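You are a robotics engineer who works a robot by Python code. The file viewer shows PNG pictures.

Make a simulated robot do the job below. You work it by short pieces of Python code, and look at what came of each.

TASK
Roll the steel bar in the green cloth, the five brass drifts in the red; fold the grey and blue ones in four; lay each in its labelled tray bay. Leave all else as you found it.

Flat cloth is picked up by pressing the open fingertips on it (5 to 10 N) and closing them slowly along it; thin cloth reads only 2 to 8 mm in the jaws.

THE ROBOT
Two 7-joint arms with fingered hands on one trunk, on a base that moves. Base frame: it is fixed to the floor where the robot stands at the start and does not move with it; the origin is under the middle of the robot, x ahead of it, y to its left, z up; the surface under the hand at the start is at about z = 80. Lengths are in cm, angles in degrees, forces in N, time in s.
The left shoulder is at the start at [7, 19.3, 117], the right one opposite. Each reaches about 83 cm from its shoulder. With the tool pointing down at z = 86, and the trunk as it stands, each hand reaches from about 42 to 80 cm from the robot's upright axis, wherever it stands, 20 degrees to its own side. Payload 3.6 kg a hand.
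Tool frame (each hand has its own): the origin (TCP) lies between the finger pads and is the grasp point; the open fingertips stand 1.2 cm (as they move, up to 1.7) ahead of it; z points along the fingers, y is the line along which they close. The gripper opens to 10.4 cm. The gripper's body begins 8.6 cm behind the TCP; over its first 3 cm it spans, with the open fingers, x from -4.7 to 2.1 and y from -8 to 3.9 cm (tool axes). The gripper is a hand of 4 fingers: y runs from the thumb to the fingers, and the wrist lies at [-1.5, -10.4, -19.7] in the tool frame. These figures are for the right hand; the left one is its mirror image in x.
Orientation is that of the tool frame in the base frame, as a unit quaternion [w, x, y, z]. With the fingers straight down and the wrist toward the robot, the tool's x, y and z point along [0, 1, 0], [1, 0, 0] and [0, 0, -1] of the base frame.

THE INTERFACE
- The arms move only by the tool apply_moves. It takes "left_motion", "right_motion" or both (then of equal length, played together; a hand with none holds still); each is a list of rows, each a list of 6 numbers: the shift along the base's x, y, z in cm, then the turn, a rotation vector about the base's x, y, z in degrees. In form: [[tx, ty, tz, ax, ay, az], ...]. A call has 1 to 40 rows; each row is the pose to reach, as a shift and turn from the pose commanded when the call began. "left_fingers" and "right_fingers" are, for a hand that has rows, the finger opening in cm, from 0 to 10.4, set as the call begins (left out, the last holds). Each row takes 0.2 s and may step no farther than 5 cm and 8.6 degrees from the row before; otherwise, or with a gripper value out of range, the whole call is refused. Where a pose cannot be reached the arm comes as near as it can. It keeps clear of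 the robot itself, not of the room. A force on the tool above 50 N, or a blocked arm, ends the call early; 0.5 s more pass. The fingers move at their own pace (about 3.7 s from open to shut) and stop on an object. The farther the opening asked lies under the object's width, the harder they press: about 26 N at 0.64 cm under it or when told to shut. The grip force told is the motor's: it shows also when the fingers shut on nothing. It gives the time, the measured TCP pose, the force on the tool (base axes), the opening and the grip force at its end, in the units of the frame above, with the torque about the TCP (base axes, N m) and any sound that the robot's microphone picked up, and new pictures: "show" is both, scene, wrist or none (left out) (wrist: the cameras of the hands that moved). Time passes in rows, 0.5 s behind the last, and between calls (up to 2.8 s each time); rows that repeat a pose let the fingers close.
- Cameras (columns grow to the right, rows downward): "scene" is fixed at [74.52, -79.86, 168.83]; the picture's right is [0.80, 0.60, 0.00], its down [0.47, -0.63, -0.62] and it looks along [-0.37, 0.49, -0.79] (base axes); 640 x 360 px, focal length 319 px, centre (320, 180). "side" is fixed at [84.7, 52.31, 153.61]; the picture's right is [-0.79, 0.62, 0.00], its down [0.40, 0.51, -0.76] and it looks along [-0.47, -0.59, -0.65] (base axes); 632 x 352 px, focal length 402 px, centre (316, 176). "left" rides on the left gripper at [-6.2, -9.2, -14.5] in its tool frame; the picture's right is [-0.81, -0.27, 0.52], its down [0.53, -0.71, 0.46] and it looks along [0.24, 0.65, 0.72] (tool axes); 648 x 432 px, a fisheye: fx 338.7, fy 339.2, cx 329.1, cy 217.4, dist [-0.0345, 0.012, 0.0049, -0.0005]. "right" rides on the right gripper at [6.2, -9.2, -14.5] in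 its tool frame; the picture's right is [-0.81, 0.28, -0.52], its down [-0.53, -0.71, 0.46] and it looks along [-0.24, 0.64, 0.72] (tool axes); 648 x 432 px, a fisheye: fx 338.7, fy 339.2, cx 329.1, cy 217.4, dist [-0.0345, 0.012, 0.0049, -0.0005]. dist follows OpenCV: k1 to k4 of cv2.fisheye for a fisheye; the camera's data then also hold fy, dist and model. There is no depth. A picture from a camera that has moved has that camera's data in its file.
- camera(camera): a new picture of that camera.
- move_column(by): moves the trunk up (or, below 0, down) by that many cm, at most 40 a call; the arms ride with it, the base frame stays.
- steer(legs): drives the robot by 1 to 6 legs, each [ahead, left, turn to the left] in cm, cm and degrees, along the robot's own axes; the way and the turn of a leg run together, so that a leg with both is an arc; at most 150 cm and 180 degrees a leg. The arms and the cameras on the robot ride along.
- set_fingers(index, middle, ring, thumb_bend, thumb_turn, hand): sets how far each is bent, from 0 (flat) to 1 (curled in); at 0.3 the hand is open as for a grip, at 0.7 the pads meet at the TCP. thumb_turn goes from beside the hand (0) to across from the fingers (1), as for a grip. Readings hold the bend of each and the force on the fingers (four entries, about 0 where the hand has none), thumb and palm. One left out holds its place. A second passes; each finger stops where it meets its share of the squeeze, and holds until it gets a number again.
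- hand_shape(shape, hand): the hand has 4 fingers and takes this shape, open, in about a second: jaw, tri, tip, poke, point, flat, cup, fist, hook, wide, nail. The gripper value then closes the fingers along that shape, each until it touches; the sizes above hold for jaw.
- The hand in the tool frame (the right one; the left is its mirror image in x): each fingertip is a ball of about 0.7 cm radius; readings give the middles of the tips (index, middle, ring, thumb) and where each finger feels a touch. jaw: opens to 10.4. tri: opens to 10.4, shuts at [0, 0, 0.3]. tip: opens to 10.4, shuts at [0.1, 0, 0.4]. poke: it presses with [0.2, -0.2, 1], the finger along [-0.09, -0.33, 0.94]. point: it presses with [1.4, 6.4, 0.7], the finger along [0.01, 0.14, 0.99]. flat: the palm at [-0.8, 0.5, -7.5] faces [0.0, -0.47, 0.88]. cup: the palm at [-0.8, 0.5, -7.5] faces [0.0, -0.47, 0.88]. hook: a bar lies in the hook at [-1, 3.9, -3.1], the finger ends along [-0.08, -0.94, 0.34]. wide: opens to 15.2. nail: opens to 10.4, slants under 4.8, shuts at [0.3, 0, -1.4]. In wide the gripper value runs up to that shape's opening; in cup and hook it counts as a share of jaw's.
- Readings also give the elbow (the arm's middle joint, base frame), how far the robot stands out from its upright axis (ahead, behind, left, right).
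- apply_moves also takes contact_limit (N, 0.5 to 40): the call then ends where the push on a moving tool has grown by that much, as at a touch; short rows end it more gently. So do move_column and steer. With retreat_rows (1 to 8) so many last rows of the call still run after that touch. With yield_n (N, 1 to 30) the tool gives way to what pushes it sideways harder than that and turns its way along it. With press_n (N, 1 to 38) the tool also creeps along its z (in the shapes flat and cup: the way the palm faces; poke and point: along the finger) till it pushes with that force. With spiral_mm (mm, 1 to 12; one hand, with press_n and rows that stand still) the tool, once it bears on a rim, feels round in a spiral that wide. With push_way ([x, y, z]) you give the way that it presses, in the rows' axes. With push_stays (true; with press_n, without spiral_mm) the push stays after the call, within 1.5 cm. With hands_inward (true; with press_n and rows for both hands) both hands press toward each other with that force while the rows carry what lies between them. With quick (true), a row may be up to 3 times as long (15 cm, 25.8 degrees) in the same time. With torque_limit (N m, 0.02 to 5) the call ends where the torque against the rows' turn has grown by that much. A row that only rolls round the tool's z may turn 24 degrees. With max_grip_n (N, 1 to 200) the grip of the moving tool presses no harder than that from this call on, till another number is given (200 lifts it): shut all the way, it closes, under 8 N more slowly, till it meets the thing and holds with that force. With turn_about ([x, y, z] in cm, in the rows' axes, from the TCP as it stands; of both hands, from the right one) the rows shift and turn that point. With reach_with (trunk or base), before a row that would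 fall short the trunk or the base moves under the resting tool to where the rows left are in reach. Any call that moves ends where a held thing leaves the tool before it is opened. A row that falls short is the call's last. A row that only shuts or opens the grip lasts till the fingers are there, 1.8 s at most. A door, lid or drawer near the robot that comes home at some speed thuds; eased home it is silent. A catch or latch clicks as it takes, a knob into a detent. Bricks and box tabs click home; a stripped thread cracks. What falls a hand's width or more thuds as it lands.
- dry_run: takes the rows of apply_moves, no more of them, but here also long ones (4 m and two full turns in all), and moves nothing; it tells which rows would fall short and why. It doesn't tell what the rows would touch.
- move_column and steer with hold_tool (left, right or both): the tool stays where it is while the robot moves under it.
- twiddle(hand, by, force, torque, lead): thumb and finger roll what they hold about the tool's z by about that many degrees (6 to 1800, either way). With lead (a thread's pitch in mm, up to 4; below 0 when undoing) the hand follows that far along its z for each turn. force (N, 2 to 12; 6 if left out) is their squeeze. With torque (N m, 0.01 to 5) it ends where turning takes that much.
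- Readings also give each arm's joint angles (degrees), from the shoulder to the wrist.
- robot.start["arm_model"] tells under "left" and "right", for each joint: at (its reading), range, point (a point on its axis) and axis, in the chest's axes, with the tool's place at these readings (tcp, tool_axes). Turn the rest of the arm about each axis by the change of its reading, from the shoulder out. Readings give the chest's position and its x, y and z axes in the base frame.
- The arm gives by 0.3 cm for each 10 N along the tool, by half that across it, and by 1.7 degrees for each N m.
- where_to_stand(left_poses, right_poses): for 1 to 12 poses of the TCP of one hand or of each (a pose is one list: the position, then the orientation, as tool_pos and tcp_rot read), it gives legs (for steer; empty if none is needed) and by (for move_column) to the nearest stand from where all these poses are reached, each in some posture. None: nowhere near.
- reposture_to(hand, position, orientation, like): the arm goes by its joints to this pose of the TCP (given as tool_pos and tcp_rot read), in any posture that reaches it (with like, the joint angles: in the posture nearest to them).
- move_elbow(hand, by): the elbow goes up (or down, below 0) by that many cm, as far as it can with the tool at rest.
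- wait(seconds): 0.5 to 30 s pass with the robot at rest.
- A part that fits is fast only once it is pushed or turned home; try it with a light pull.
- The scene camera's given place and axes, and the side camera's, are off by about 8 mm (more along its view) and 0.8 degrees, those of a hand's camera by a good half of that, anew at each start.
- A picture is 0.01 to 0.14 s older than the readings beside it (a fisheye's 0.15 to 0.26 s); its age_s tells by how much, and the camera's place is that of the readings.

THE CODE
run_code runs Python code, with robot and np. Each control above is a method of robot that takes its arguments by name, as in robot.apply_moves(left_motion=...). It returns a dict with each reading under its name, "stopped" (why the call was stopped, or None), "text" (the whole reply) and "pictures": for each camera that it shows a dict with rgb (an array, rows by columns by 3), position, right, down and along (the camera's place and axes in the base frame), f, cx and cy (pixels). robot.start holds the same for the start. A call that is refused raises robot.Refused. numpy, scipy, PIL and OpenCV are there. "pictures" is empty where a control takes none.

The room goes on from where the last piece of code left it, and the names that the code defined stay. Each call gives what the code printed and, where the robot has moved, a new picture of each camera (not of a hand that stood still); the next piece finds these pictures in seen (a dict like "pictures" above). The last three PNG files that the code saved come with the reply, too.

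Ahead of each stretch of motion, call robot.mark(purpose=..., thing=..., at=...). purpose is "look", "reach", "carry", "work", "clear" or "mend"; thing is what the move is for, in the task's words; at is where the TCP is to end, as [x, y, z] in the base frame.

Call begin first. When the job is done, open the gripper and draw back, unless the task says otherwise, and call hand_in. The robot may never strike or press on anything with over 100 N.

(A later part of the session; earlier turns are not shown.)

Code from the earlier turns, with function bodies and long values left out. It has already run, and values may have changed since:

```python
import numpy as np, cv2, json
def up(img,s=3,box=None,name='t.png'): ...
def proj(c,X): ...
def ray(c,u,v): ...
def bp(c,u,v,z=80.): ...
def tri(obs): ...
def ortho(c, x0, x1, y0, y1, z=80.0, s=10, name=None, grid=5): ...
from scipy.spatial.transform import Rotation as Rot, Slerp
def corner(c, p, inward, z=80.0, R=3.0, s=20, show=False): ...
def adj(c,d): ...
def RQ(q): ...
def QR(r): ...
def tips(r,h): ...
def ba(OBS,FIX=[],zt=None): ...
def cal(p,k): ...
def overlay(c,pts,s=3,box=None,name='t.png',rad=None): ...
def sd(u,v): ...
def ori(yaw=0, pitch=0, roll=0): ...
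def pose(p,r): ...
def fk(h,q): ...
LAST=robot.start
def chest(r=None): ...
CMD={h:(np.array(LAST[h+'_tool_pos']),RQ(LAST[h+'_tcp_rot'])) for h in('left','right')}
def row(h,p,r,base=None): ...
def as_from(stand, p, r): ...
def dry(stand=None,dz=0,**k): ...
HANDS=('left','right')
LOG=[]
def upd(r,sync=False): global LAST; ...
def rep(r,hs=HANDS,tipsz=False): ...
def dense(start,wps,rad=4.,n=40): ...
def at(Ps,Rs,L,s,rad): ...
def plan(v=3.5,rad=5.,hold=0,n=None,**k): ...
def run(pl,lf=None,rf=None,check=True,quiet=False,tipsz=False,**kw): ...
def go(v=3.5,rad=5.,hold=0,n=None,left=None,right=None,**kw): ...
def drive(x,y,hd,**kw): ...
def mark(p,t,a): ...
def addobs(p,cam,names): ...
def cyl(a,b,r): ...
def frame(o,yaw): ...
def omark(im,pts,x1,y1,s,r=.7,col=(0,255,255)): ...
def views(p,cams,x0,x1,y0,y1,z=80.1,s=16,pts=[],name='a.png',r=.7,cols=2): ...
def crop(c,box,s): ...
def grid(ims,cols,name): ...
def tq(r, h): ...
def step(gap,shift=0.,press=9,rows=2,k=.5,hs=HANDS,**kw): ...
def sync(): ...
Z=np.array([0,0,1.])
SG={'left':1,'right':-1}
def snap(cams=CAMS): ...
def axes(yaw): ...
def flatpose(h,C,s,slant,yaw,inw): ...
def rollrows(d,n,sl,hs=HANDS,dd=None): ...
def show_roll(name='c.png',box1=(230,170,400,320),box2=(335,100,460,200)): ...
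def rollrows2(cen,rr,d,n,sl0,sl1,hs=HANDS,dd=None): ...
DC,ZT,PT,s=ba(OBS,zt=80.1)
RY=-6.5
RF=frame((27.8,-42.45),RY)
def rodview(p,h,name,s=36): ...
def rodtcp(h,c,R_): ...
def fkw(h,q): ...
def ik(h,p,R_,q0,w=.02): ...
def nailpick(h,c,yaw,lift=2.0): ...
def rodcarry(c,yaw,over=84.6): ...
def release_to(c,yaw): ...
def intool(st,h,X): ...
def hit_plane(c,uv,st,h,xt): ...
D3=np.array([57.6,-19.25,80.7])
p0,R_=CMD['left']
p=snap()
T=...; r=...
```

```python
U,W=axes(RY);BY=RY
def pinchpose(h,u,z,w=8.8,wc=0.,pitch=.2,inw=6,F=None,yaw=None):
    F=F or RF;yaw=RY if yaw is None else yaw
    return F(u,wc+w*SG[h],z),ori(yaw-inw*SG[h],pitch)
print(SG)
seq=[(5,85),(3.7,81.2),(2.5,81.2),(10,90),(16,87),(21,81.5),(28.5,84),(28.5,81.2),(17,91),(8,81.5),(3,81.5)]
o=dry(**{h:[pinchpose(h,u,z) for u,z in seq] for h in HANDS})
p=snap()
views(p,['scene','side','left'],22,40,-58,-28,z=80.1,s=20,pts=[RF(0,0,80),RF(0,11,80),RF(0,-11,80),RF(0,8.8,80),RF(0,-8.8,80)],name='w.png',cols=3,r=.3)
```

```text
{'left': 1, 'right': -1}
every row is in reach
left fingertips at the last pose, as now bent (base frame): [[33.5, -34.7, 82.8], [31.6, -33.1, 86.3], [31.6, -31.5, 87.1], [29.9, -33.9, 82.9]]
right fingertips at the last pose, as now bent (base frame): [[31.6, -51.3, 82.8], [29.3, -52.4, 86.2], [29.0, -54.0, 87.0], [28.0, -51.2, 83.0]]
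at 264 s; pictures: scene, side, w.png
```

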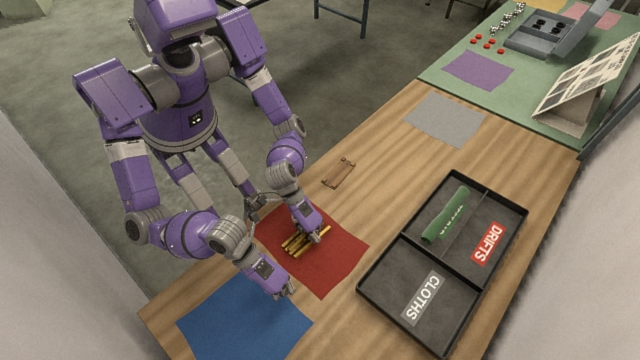

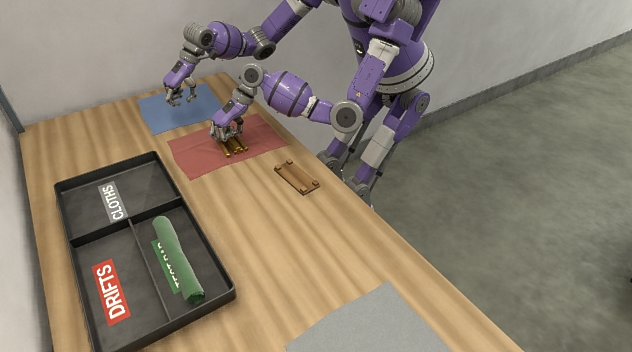

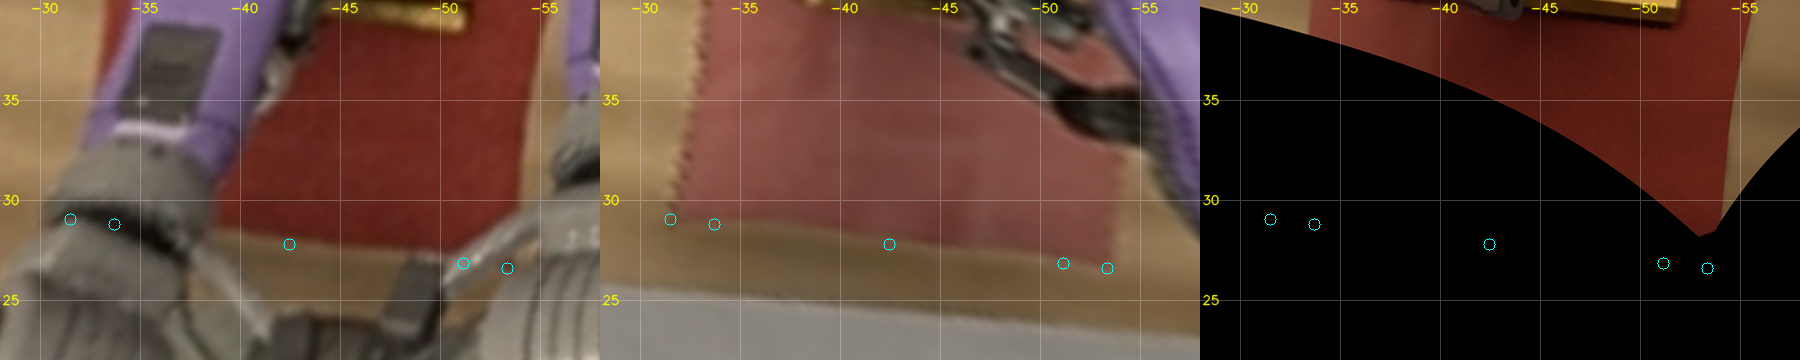

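```python
sync()
mark('reach','red cloth',RF(4,0,81.2))
pl,Rl=CMD['left'];pr,Rr=CMD['right']
r=go(left=[(pl+3.2*Z,Rl),pinchpose('left',5,84.6,w=9.2)],right=[(pr+[-1,0,0],Rr),pinchpose('right',5,84.6,w=9.2)],v=2.6,rad=1.5)
print(r['left_elbow'],r['right_elbow'])
for h in HANDS: r=robot.hand_shape(shape='jaw',hand=h);upd(r)
r=go(**{h:[pinchpose(h,4.0,81.6)] for h in HANDS},n=9,lf=4.8,rf=4.8,tipsz=True)
p=snap()
pts=np.vstack([tips(r,h)[[0,1,3]] for h in HANDS])
views(p,['left','right'],22,50,-58,-28,z=80.1,s=24,pts=pts,name='w.png',cols=2,r=.3)
```

```text
t 266.3 stopped None base [-10.91, -38.9, -6.0] chest [-5.35, -39.46, 118.0]
  left [33.78, -33.89, 84.59] F [0.3, 0.1, 0.0] T [-0.01, 0.04, -0.01] gap 2.09 grip 0.0 ff [0.1, 0.0, 0.0, 0.1, 0.0, 0.1] q [47.9, 30.9, -39.6, 131.4, 13.7, -95.1, 44.3]
  right [31.71, -52.19, 84.6] F [-0.3, 0.2, 0.0] T [-0.03, -0.03, -0.02] gap 1.98 grip 0.0 ff [0.0, 0.0, 0.1, 0.0, 0.0, 0.0] q [41.3, 21.5, -32.0, 131.4, 6.8, -97.8, 34.8]
[11.4, -7.3, 91.8] [2.6, -69.7, 88.8]
t 270.6 stopped None base [-10.91, -38.9, -6.0] chest [-5.35, -39.46, 118.0]
  left [32.78, -34.17, 81.6] F [0.3, 0.3, 0.1] T [-0.03, 0.04, -0.02] gap 4.75 grip 0.0 ff [0.0, 0.0, 0.0, 0.0, 0.0, 0.0] q [44.4, 31.9, -42.3, 129.8, 9.9, -90.3, 46.0]
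    tips [[-0.66, 3.1, 0.42], [1.07, 3.11, 0.39], [2.8, 3.17, 0.03], [0.0, -3.18, 0.3]] world [[35.67, -35.47, 81.18], [36.05, -33.78, 81.21], [36.47, -32.1, 81.58], [29.67, -33.5, 81.3]]
  right [30.81, -51.65, 81.61] F [-0.5, 0.1, 0.2] T [-0.01, -0.04, -0.01] gap 4.75 grip 0.0 ff [0.1, 0.1, 0.0, 0.0, 0.0, 0.0] q [37.0, 22.1, -33.9, 129.8, 3.5, -92.5, 35.9]
    tips [[0.59, 3.09, 0.47], [-1.13, 3.06, 0.37], [-2.74, 3.26, 0.11], [-0.06, -3.23, 0.21]] world [[33.91, -51.08, 81.16], [33.86, -52.8, 81.24], [34.05, -54.42, 81.49], [27.58, -51.68, 81.39]]
at 271 s; pictures: scene, right, left, side, w.png
```

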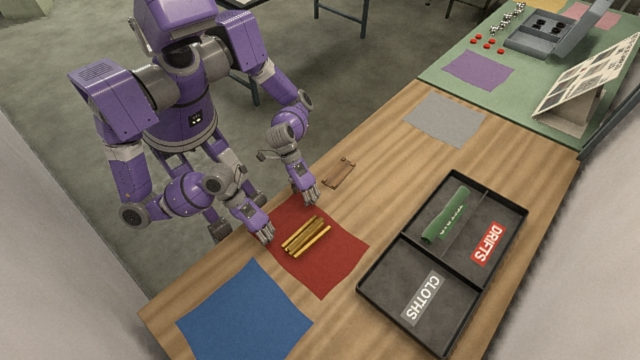

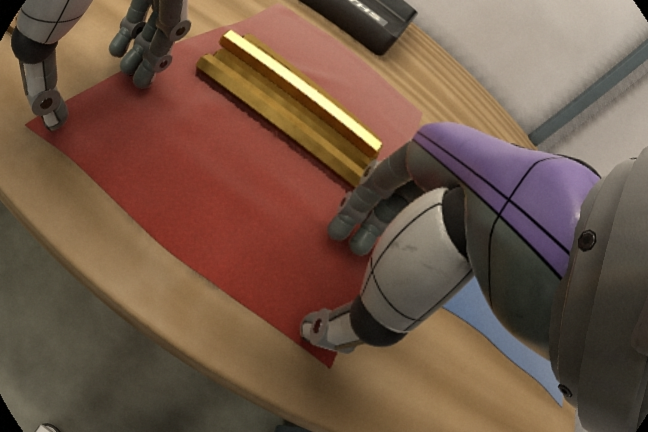

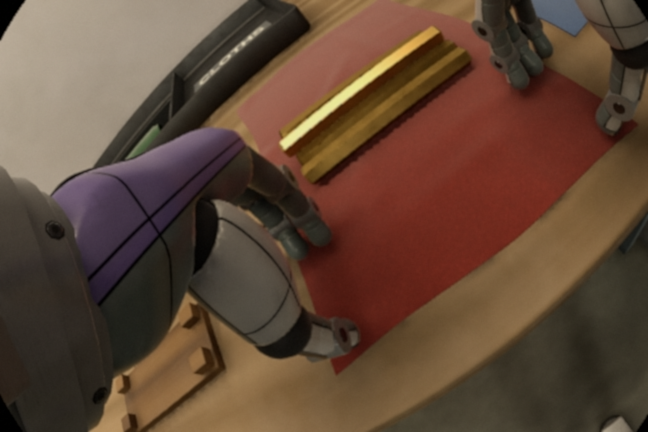

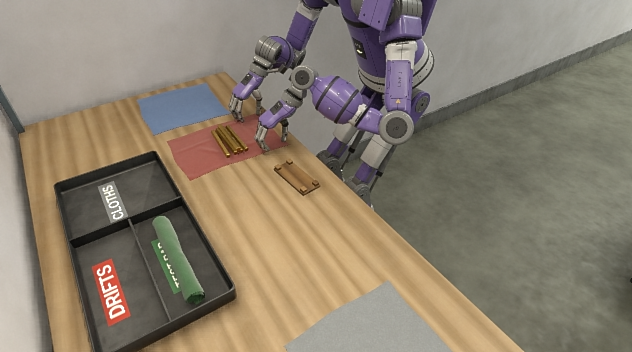

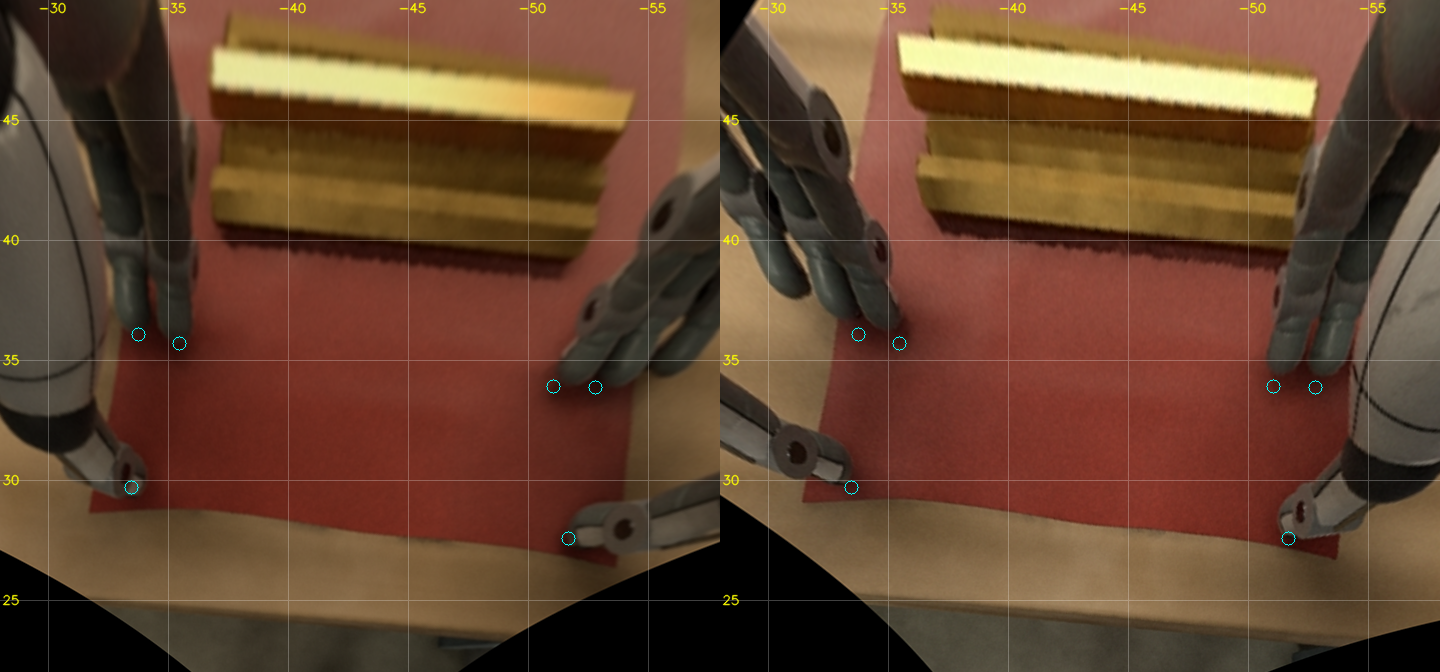

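```python
mark('work','red cloth',RF(4,0,81.2))
r=go(**{h:[pinchpose(h,4.05,81.25)] for h in HANDS},n=2,hold=4,press_n=8,tipsz=True)
print([tq(r,h) for h in HANDS])
```

```text
t 272.3 stopped None base [-10.91, -38.9, -6.0] chest [-5.42, -39.46, 118.0]
  left [32.83, -34.19, 81.17] F [0.2, 0.3, 5.3] T [0.0, 0.12, -0.02] gap 4.86 grip 0.1 ff [0.0, 0.0, 0.0, 0.0, 0.0, 0.0] q [43.9, 31.9, -42.4, 129.2, 9.4, -89.2, 46.0]
    tips [[-0.66, 3.1, 0.42], [1.15, 3.18, 0.35], [2.8, 3.17, 0.03], [0.0, -3.18, 0.3]] world [[35.72, -35.5, 80.76], [36.18, -33.75, 80.84], [36.53, -32.13, 81.16], [29.72, -33.51, 80.86]]
  right [30.87, -51.61, 81.23] F [-1.3, -0.6, 8.7] T [-0.04, 0.18, -0.01] gap 4.82 grip 0.0 ff [0.0, 0.1, 0.0, 0.0, 0.1, 0.0] q [36.7, 22.0, -33.9, 129.1, 3.4, -91.6, 35.8]
    tips [[0.59, 3.09, 0.47], [-1.13, 3.06, 0.37], [-2.74, 3.26, 0.11], [-0.06, -3.23, 0.21]] world [[33.97, -51.04, 80.78], [33.92, -52.76, 80.86], [34.11, -54.38, 81.11], [27.64, -51.64, 81.01]]
[0.11719008975224376, 0.1795792676644664]
at 272 s; pictures: scene, right, left, side
```

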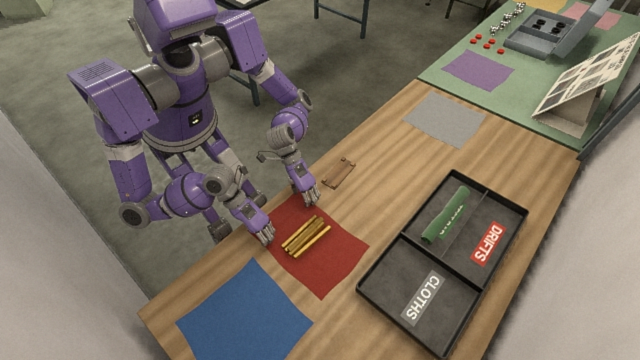

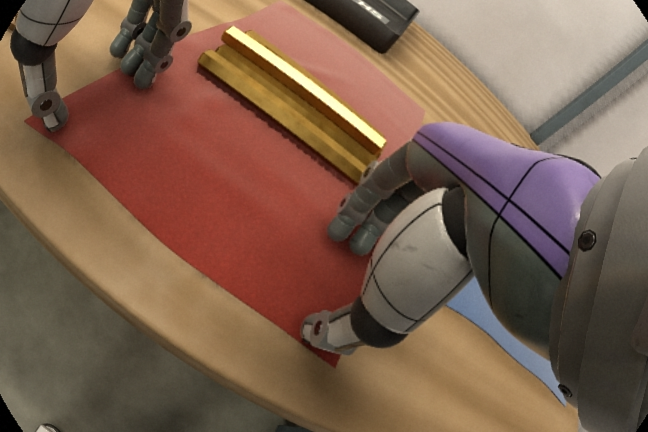

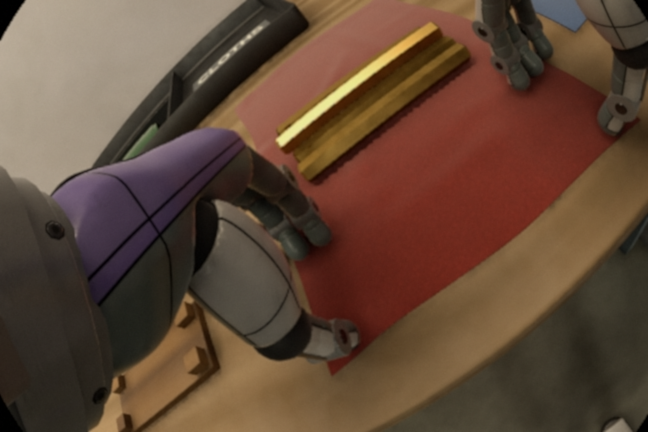

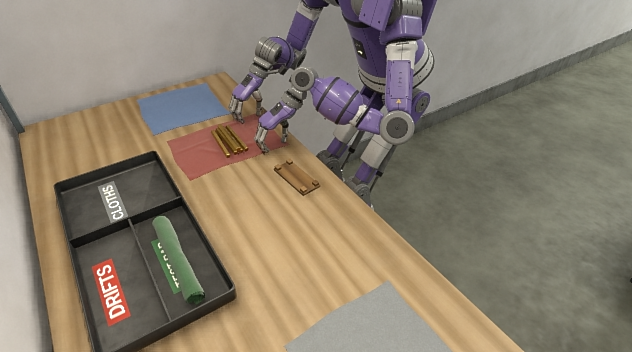

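```python
def tilt(h,deg): return (Rot.from_rotvec(RQ(LAST[h+'_tcp_rot']).apply([1,0,0])*np.radians(deg))).as_rotvec(degrees=True)
# +deg about tool x (=left) tips the front (fingers) down
a={h+'_motion':[[0,0,0,*tilt(h,d*f)] for f in (.5,1,1,1,1)] for h,d in (('left',1.1),('right',1.8))}
r=robot.apply_moves(**a,press_n=8.5);upd(r,True);rep(r,tipsz=True)
print([tq(r,h) for h in HANDS])
```

```text
t 273.8 stopped None base [-10.91, -38.9, -6.0] chest [-5.45, -39.43, 118.01]
  left [32.94, -34.2, 81.18] F [0.3, 1.0, 7.1] T [-0.01, -0.15, 0.02] gap 4.79 grip 0.1 ff [0.1, 0.0, 0.0, 0.0, 0.0, 0.0] q [44.2, 31.7, -42.3, 128.8, 9.8, -89.4, 45.8]
    tips [[-0.66, 3.1, 0.42], [1.05, 3.09, 0.39], [2.8, 3.17, 0.03], [0.0, -3.18, 0.3]] world [[35.83, -35.5, 80.75], [36.18, -33.83, 80.78], [36.63, -32.13, 81.14], [29.83, -33.53, 80.89]]
  right [30.9, -51.6, 81.25] F [-0.9, 0.6, 9.2] T [-0.05, -0.33, 0.01] gap 4.79 grip 0.0 ff [0.3, 0.1, 0.1, 0.0, 0.0, 0.0] q [37.4, 21.7, -34.0, 128.7, 3.7, -92.7, 35.4]
    tips [[0.59, 3.09, 0.47], [-1.13, 3.06, 0.37], [-2.74, 3.26, 0.11], [-0.06, -3.23, 0.21]] world [[33.99, -51.03, 80.75], [33.95, -52.75, 80.85], [34.14, -54.36, 81.1], [27.67, -51.64, 81.08]]
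[-0.1487395840627407, -0.3303455002562035]
at 274 s; pictures: scene, side
```

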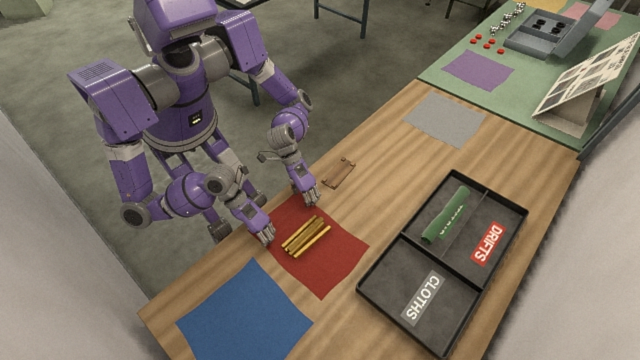

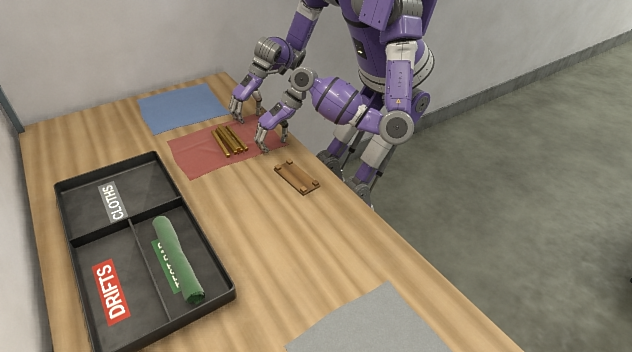

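```python
a={h+'_motion':[[*(-U*1.0*min(1,(i+1)/9)),*tilt(h,d)] for i in range(13)] for h,d in (('left',-.4),('right',-.85))}
r=robot.apply_moves(**a,press_n=8,left_fingers=0,right_fingers=0,max_grip_n=14);upd(r,True);rep(r,tipsz=True)
print([tq(r,h) for h in HANDS])
p=snap()
grid([crop(p['left'],(220,0,648,400),2.2),crop(p['right'],(0,0,428,400),2.2)],2,'c.png')
```

```text
t 276.9 stopped None base [-10.9, -38.9, -6.0] chest [-5.37, -39.45, 118.0]
  left [31.9, -34.09, 81.18] F [1.2, -0.9, 7.0] T [-0.07, -0.07, -0.02] gap 0.76 grip 13.8 ff [0.0, 0.0, 0.1, 0.0, 0.0, 0.0] q [42.8, 32.3, -42.4, 130.8, 9.1, -89.9, 46.4]
    tips [[-0.64, 2.58, 0.41], [1.03, 0.77, 0.42], [2.9, 1.09, -0.01], [-0.17, -0.01, 0.23]] world [[34.28, -35.27, 80.77], [32.87, -33.25, 80.76], [33.58, -31.49, 81.18], [31.85, -34.25, 80.95]]
  right [30.04, -51.52, 81.18] F [3.4, 1.2, 6.9] T [-0.02, -0.24, -0.01] gap 0.79 grip 13.9 ff [1.0, 0.0, 0.1, 0.0, 0.0, 0.0] q [35.7, 22.2, -34.3, 130.5, 2.6, -92.4, 36.0]
    tips [[0.6, 2.42, 0.3], [-1.11, 0.74, 0.32], [-2.7, 1.32, 0.03], [0.23, 0.88, -0.16]] world [[32.46, -50.94, 80.88], [30.77, -52.64, 80.86], [31.34, -54.23, 81.14], [30.92, -51.3, 81.34]]
[-0.08331164603773511, -0.24017494951071147]
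at 277 s; pictures: scene, right, left, side, c.png
```

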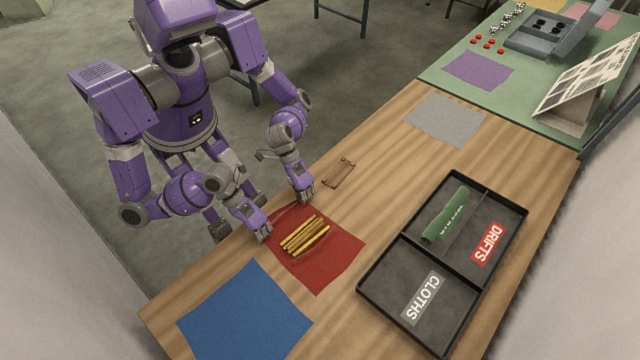

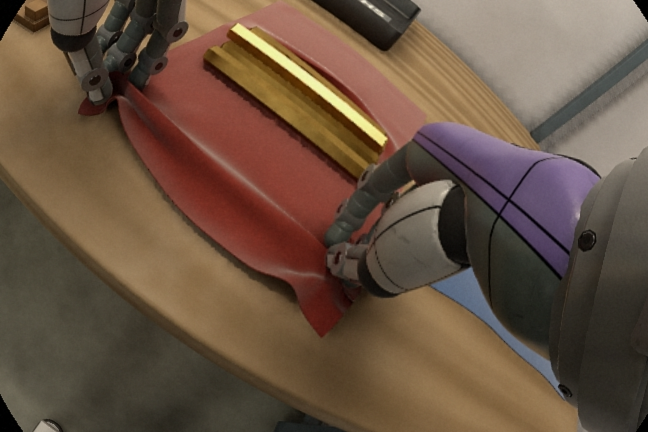

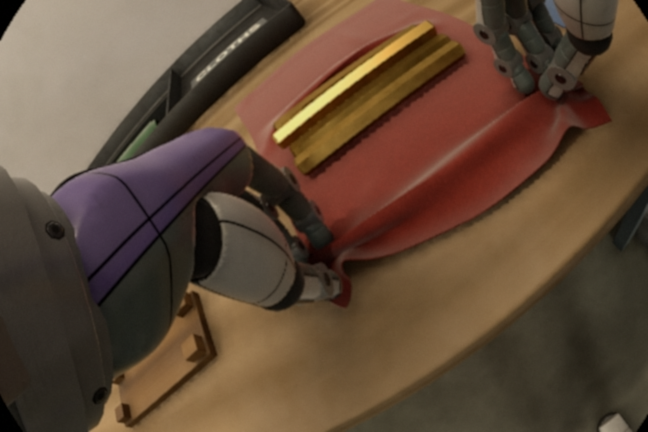

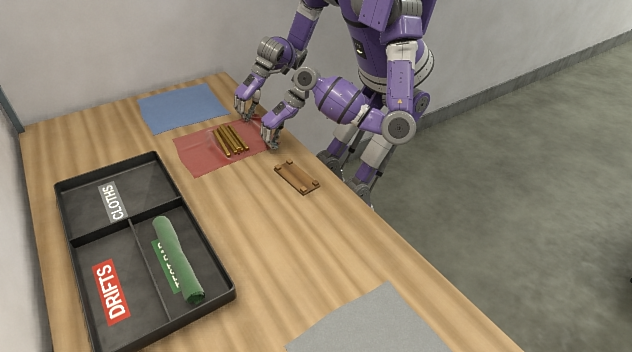

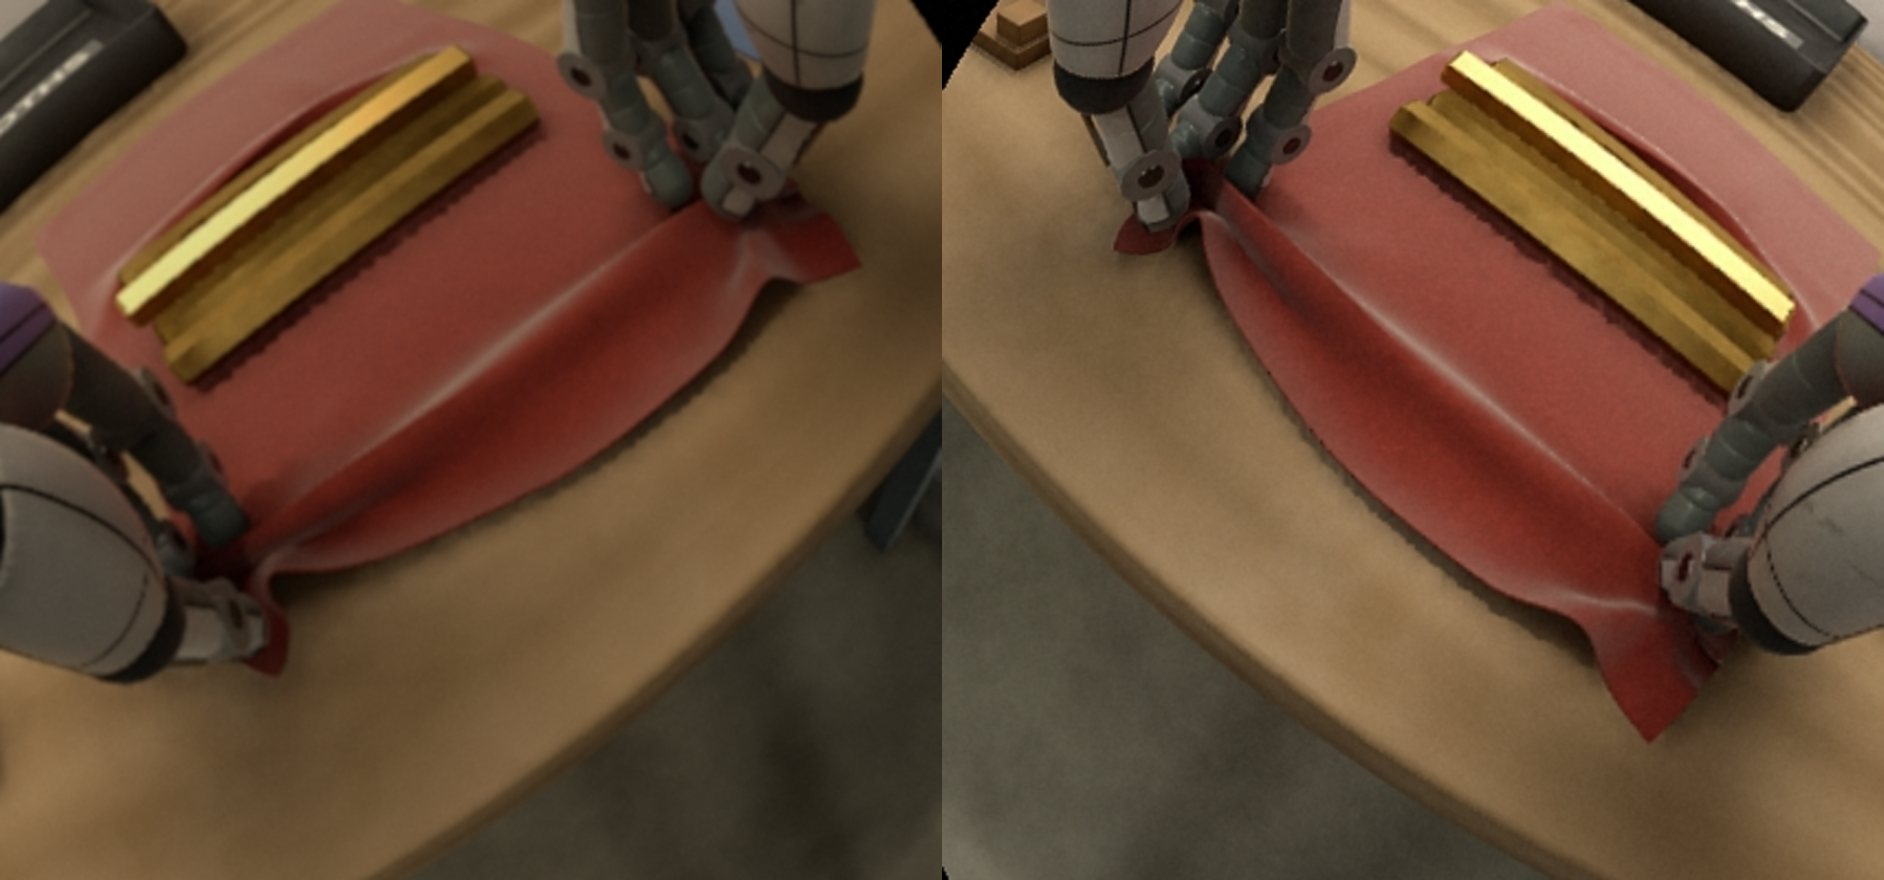

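```python
a={h+'_motion':[[*(U*du+Z*dz),0,0,0] for du,dz in ((0,.2),(.05,.45),(.1,.7),(.2,1.1),(.5,1.8),(.9,2.6),(1.2,3.2))] for h in HANDS}
r=robot.apply_moves(**a,max_grip_n=12);upd(r,True);rep(r,tipsz=True)
p=snap()
grid([crop(p['left'],(220,0,648,400),2.2),crop(p['right'],(0,0,428,400),2.2)],2,'c.png')
```

```text
t 278.5 stopped stopped in row 6 (right hand): the held thing left the tool; the commanded pose is now the measured one base [-10.91, -38.9, -6.0] chest [-5.33, -39.47, 118.0]
  left [32.35, -34.14, 82.67] F [0.4, 0.1, 0.0] T [-0.02, 0.04, -0.01] gap 0.0 grip 12.3 ff [0.0, 0.0, 0.0, 0.1, 0.1, 0.0] q [44.8, 31.5, -41.4, 131.7, 10.9, -92.9, 45.7]
    tips [[-0.62, 2.24, 0.32], [1.09, 0.29, 0.19], [2.76, 0.91, -0.03], [-0.44, 0.77, 0.04]] world [[34.4, -35.22, 82.34], [32.87, -33.14, 82.48], [33.83, -31.64, 82.69], [33.01, -34.73, 82.63]]
  right [30.37, -51.65, 82.6] F [-0.4, 0.2, 0.0] T [-0.03, -0.04, -0.02] gap 0.0 grip 0.0 ff [0.1, 0.0, 0.1, 0.1, 0.1, 0.0] q [38.0, 21.4, -33.5, 131.3, 4.2, -96.0, 35.2]
    tips [[0.58, 2.12, 0.49], [-1.09, 0.34, 0.3], [-2.69, 0.86, -0.01], [0.05, 0.59, 0.13]] world [[32.49, -51.09, 82.08], [30.7, -52.74, 82.3], [31.21, -54.35, 82.6], [30.96, -51.61, 82.46]]
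at 278 s; pictures: scene, right, left, side, c.png
```

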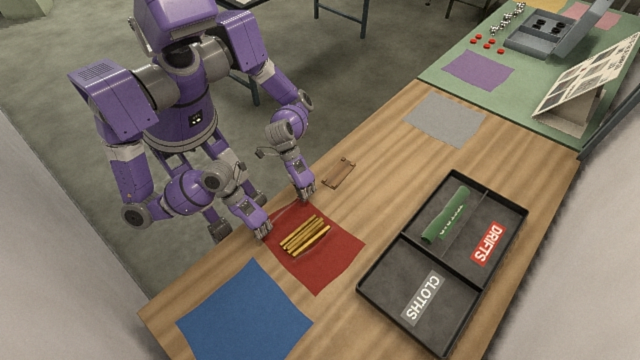

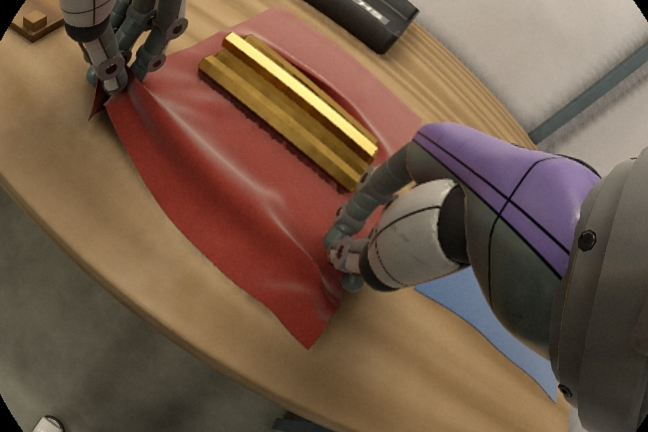

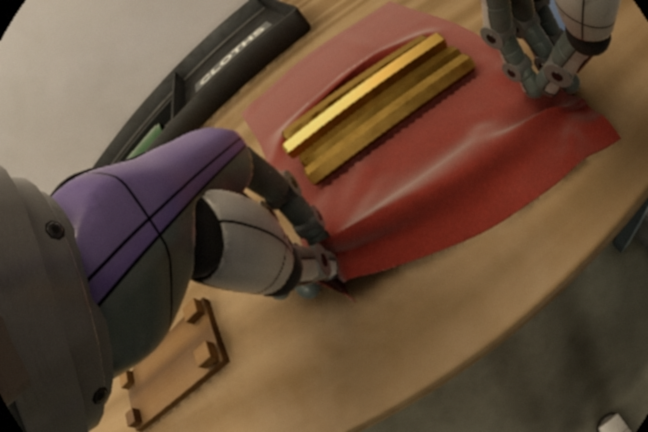

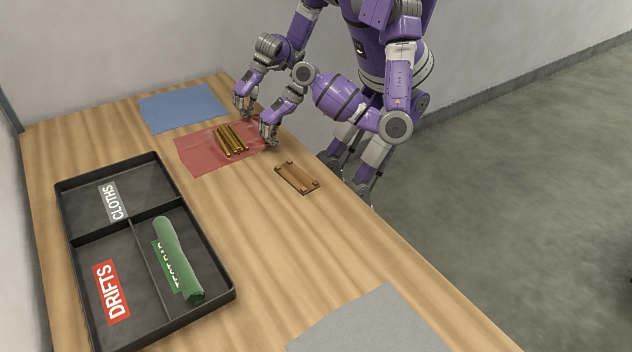

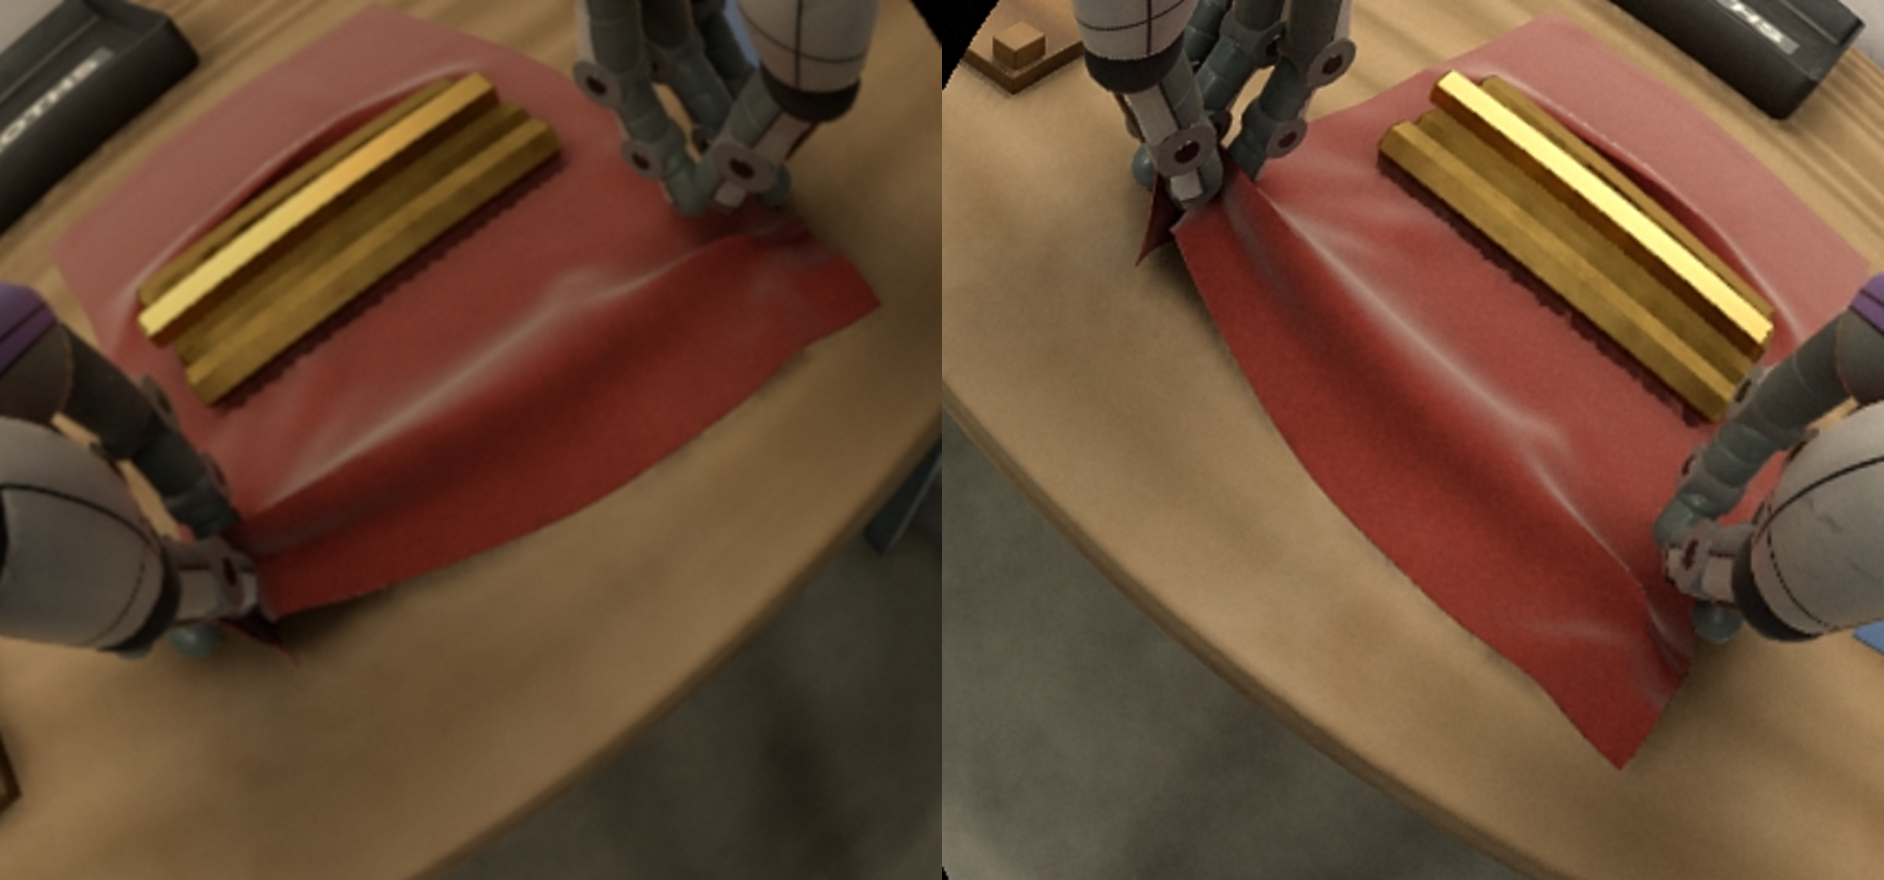

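```python
pts=np.vstack([tips(LAST,h)[[0,1,3]] for h in HANDS])
views(p,['left','right','scene','side'],22,62,-60,-28,z=80.15,s=22,pts=pts,name='w.png',cols=4,r=.3)
grid([crop(p['left'],(440,20,648,200),4.5),crop(p['right'],(240,180,420,360),4.5)],2,'c.png')
```

```text
at 278 s; pictures: c.png
```

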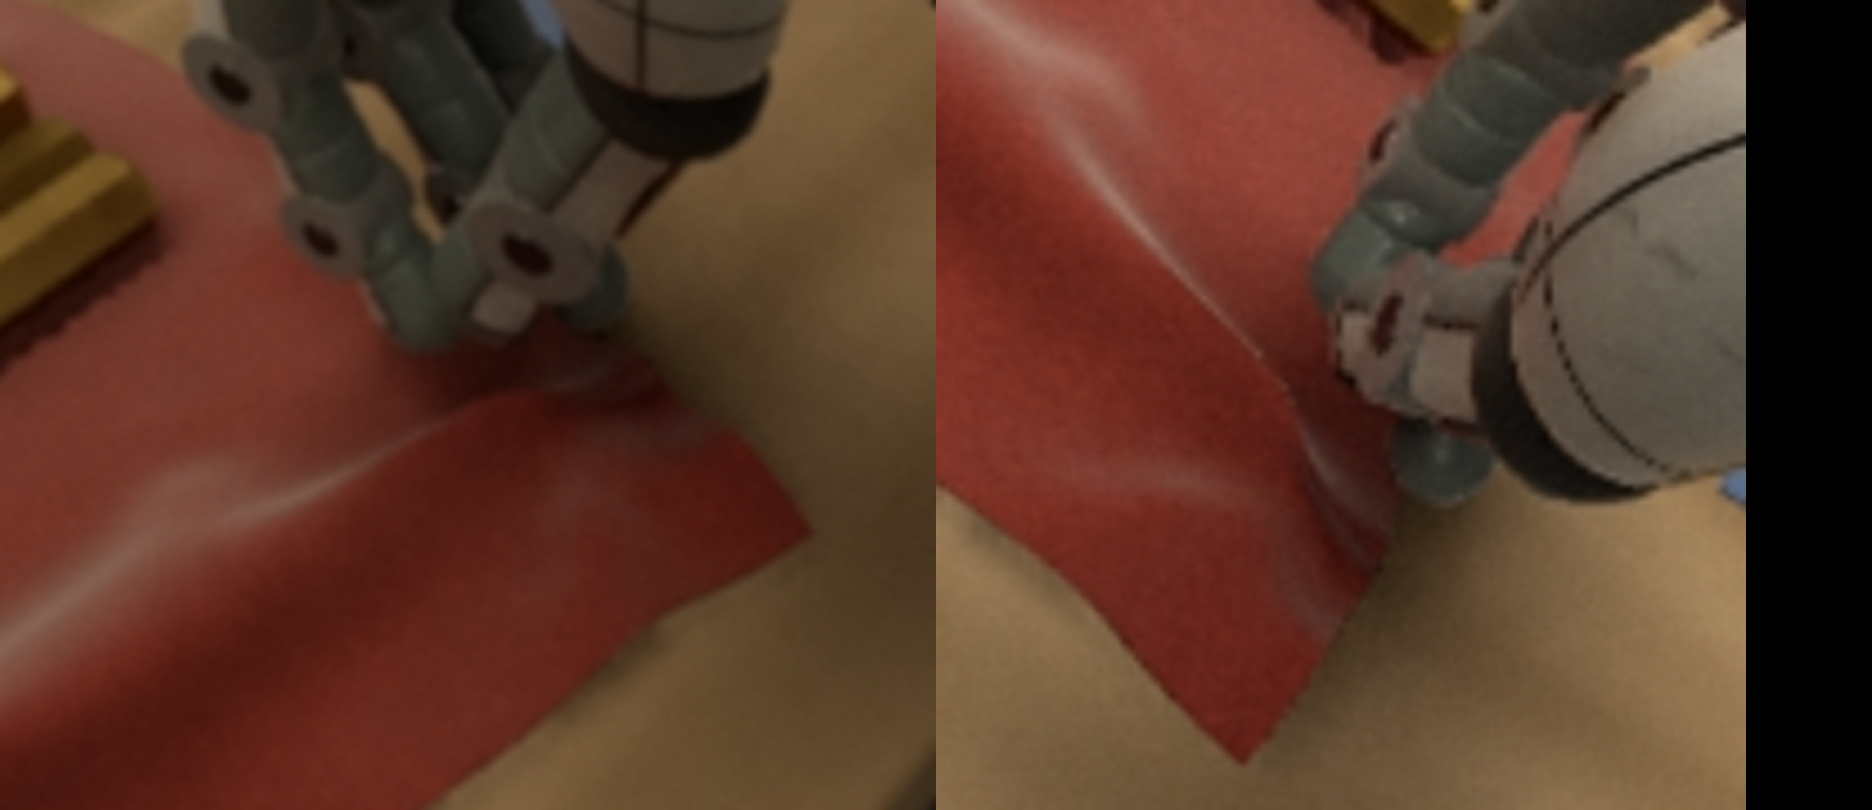

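```python
views(p,['left','right'],22,50,-58,-30,z=80.15,s=28,pts=pts,name='w.png',cols=2,r=.3)
views(p,['scene','side'],22,62,-60,-28,z=80.15,s=20,pts=pts,name='v.png',cols=2,r=.3)
```

```text
at 278 s; pictures: w.png, v.png
```

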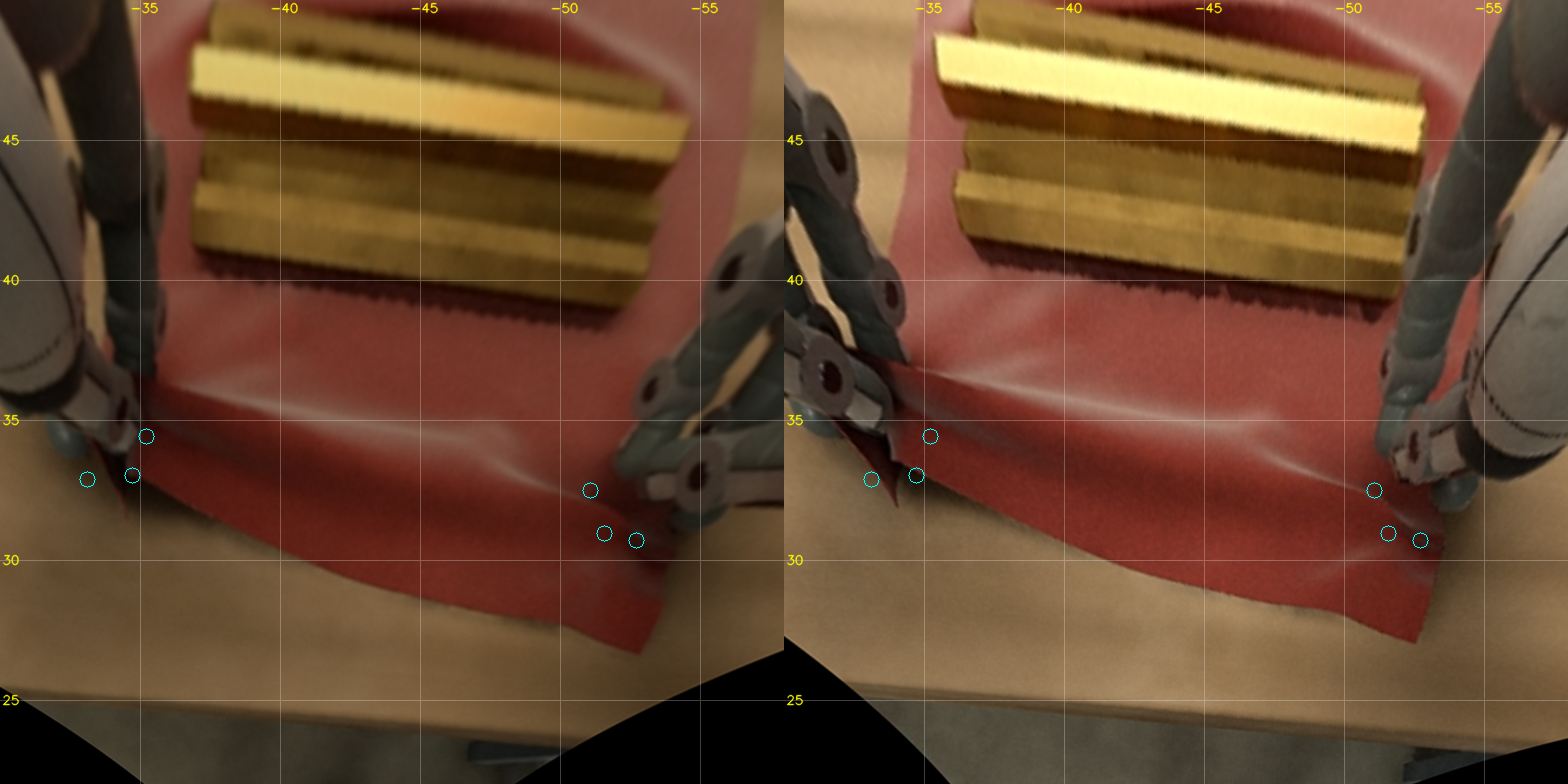

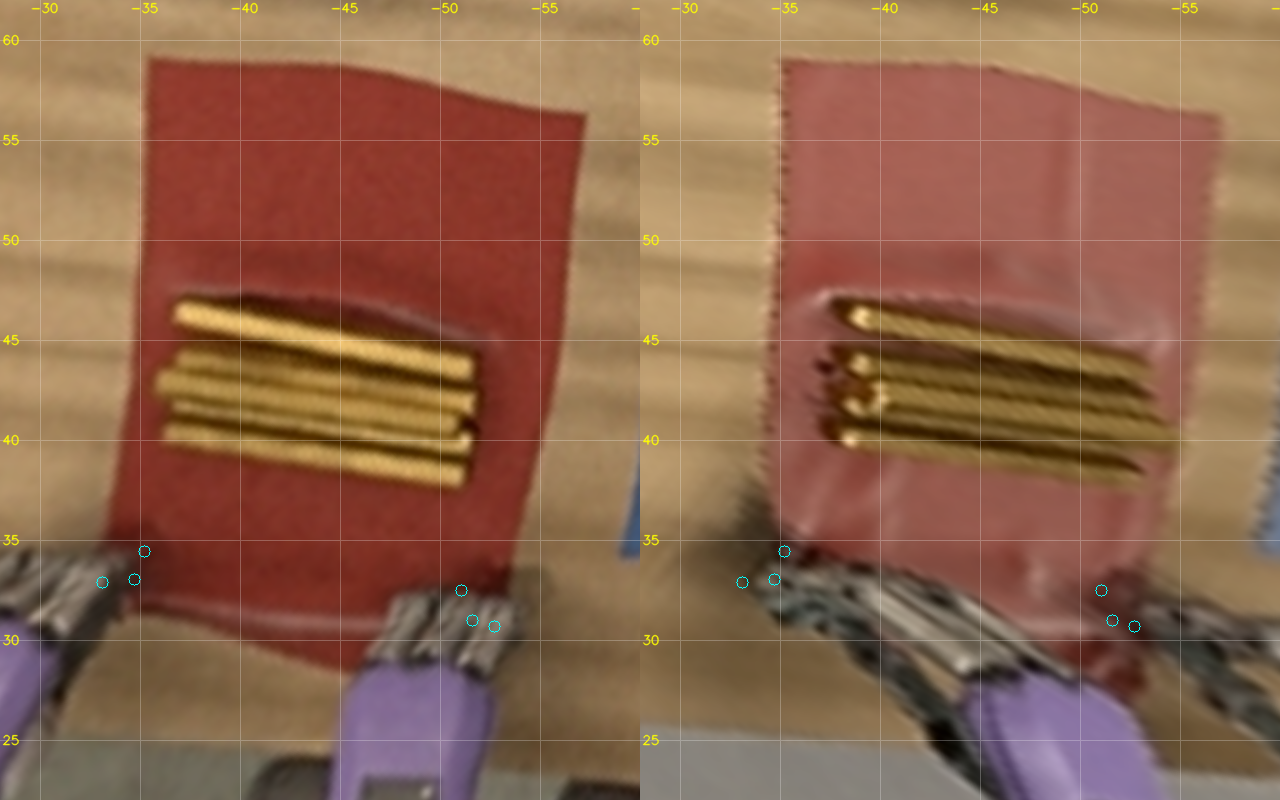

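```python
sync()
R_=ori(RY+6,-.1);t=np.array([31.25,-51.35,81.3])
mark('mend','red cloth',t)
r=run({'right':[(np.array([30.6,-51.6,82.7]),R_),(np.array([30.9,-51.5,82.7]),R_)]+[(t+Z*z,R_) for z in (1.4,1.3,1.1,.8,.5,.2,0)]},rf=4.8,quiet=True)
r=go(right=[(t-.05*Z,R_)],n=1,hold=3,press_n=6,check=False,tipsz=True)
print(tq(r,'right'))
p=snap(['left','right'])
grid([crop(p['left'],(440,20,648,200),4.5),crop(p['right'],(240,180,420,380),4.5)],2,'c.png')
```

```text
t 281.9 stopped None base [-10.91, -38.9, -6.0] chest [-5.39, -39.45, 118.0]
  right [31.29, -51.38, 81.23] F [-0.4, -0.1, 5.1] T [-0.02, 0.08, -0.02] gap 4.82 grip 0.2 ff [0.0, 0.0, 0.0, 0.1, 0.1, 0.0] q [37.6, 20.9, -34.2, 128.1, 2.8, -92.4, 35.2]
    tips [[0.59, 3.14, 0.41], [-1.01, 3.05, 0.35], [-2.83, 3.09, -0.01], [0.02, -3.29, 0.24]] world [[34.43, -50.82, 80.81], [34.33, -52.42, 80.88], [34.36, -54.24, 81.24], [28.0, -51.33, 80.99]]
0.07985573917418627
at 282 s; pictures: scene, right, side, c.png
```

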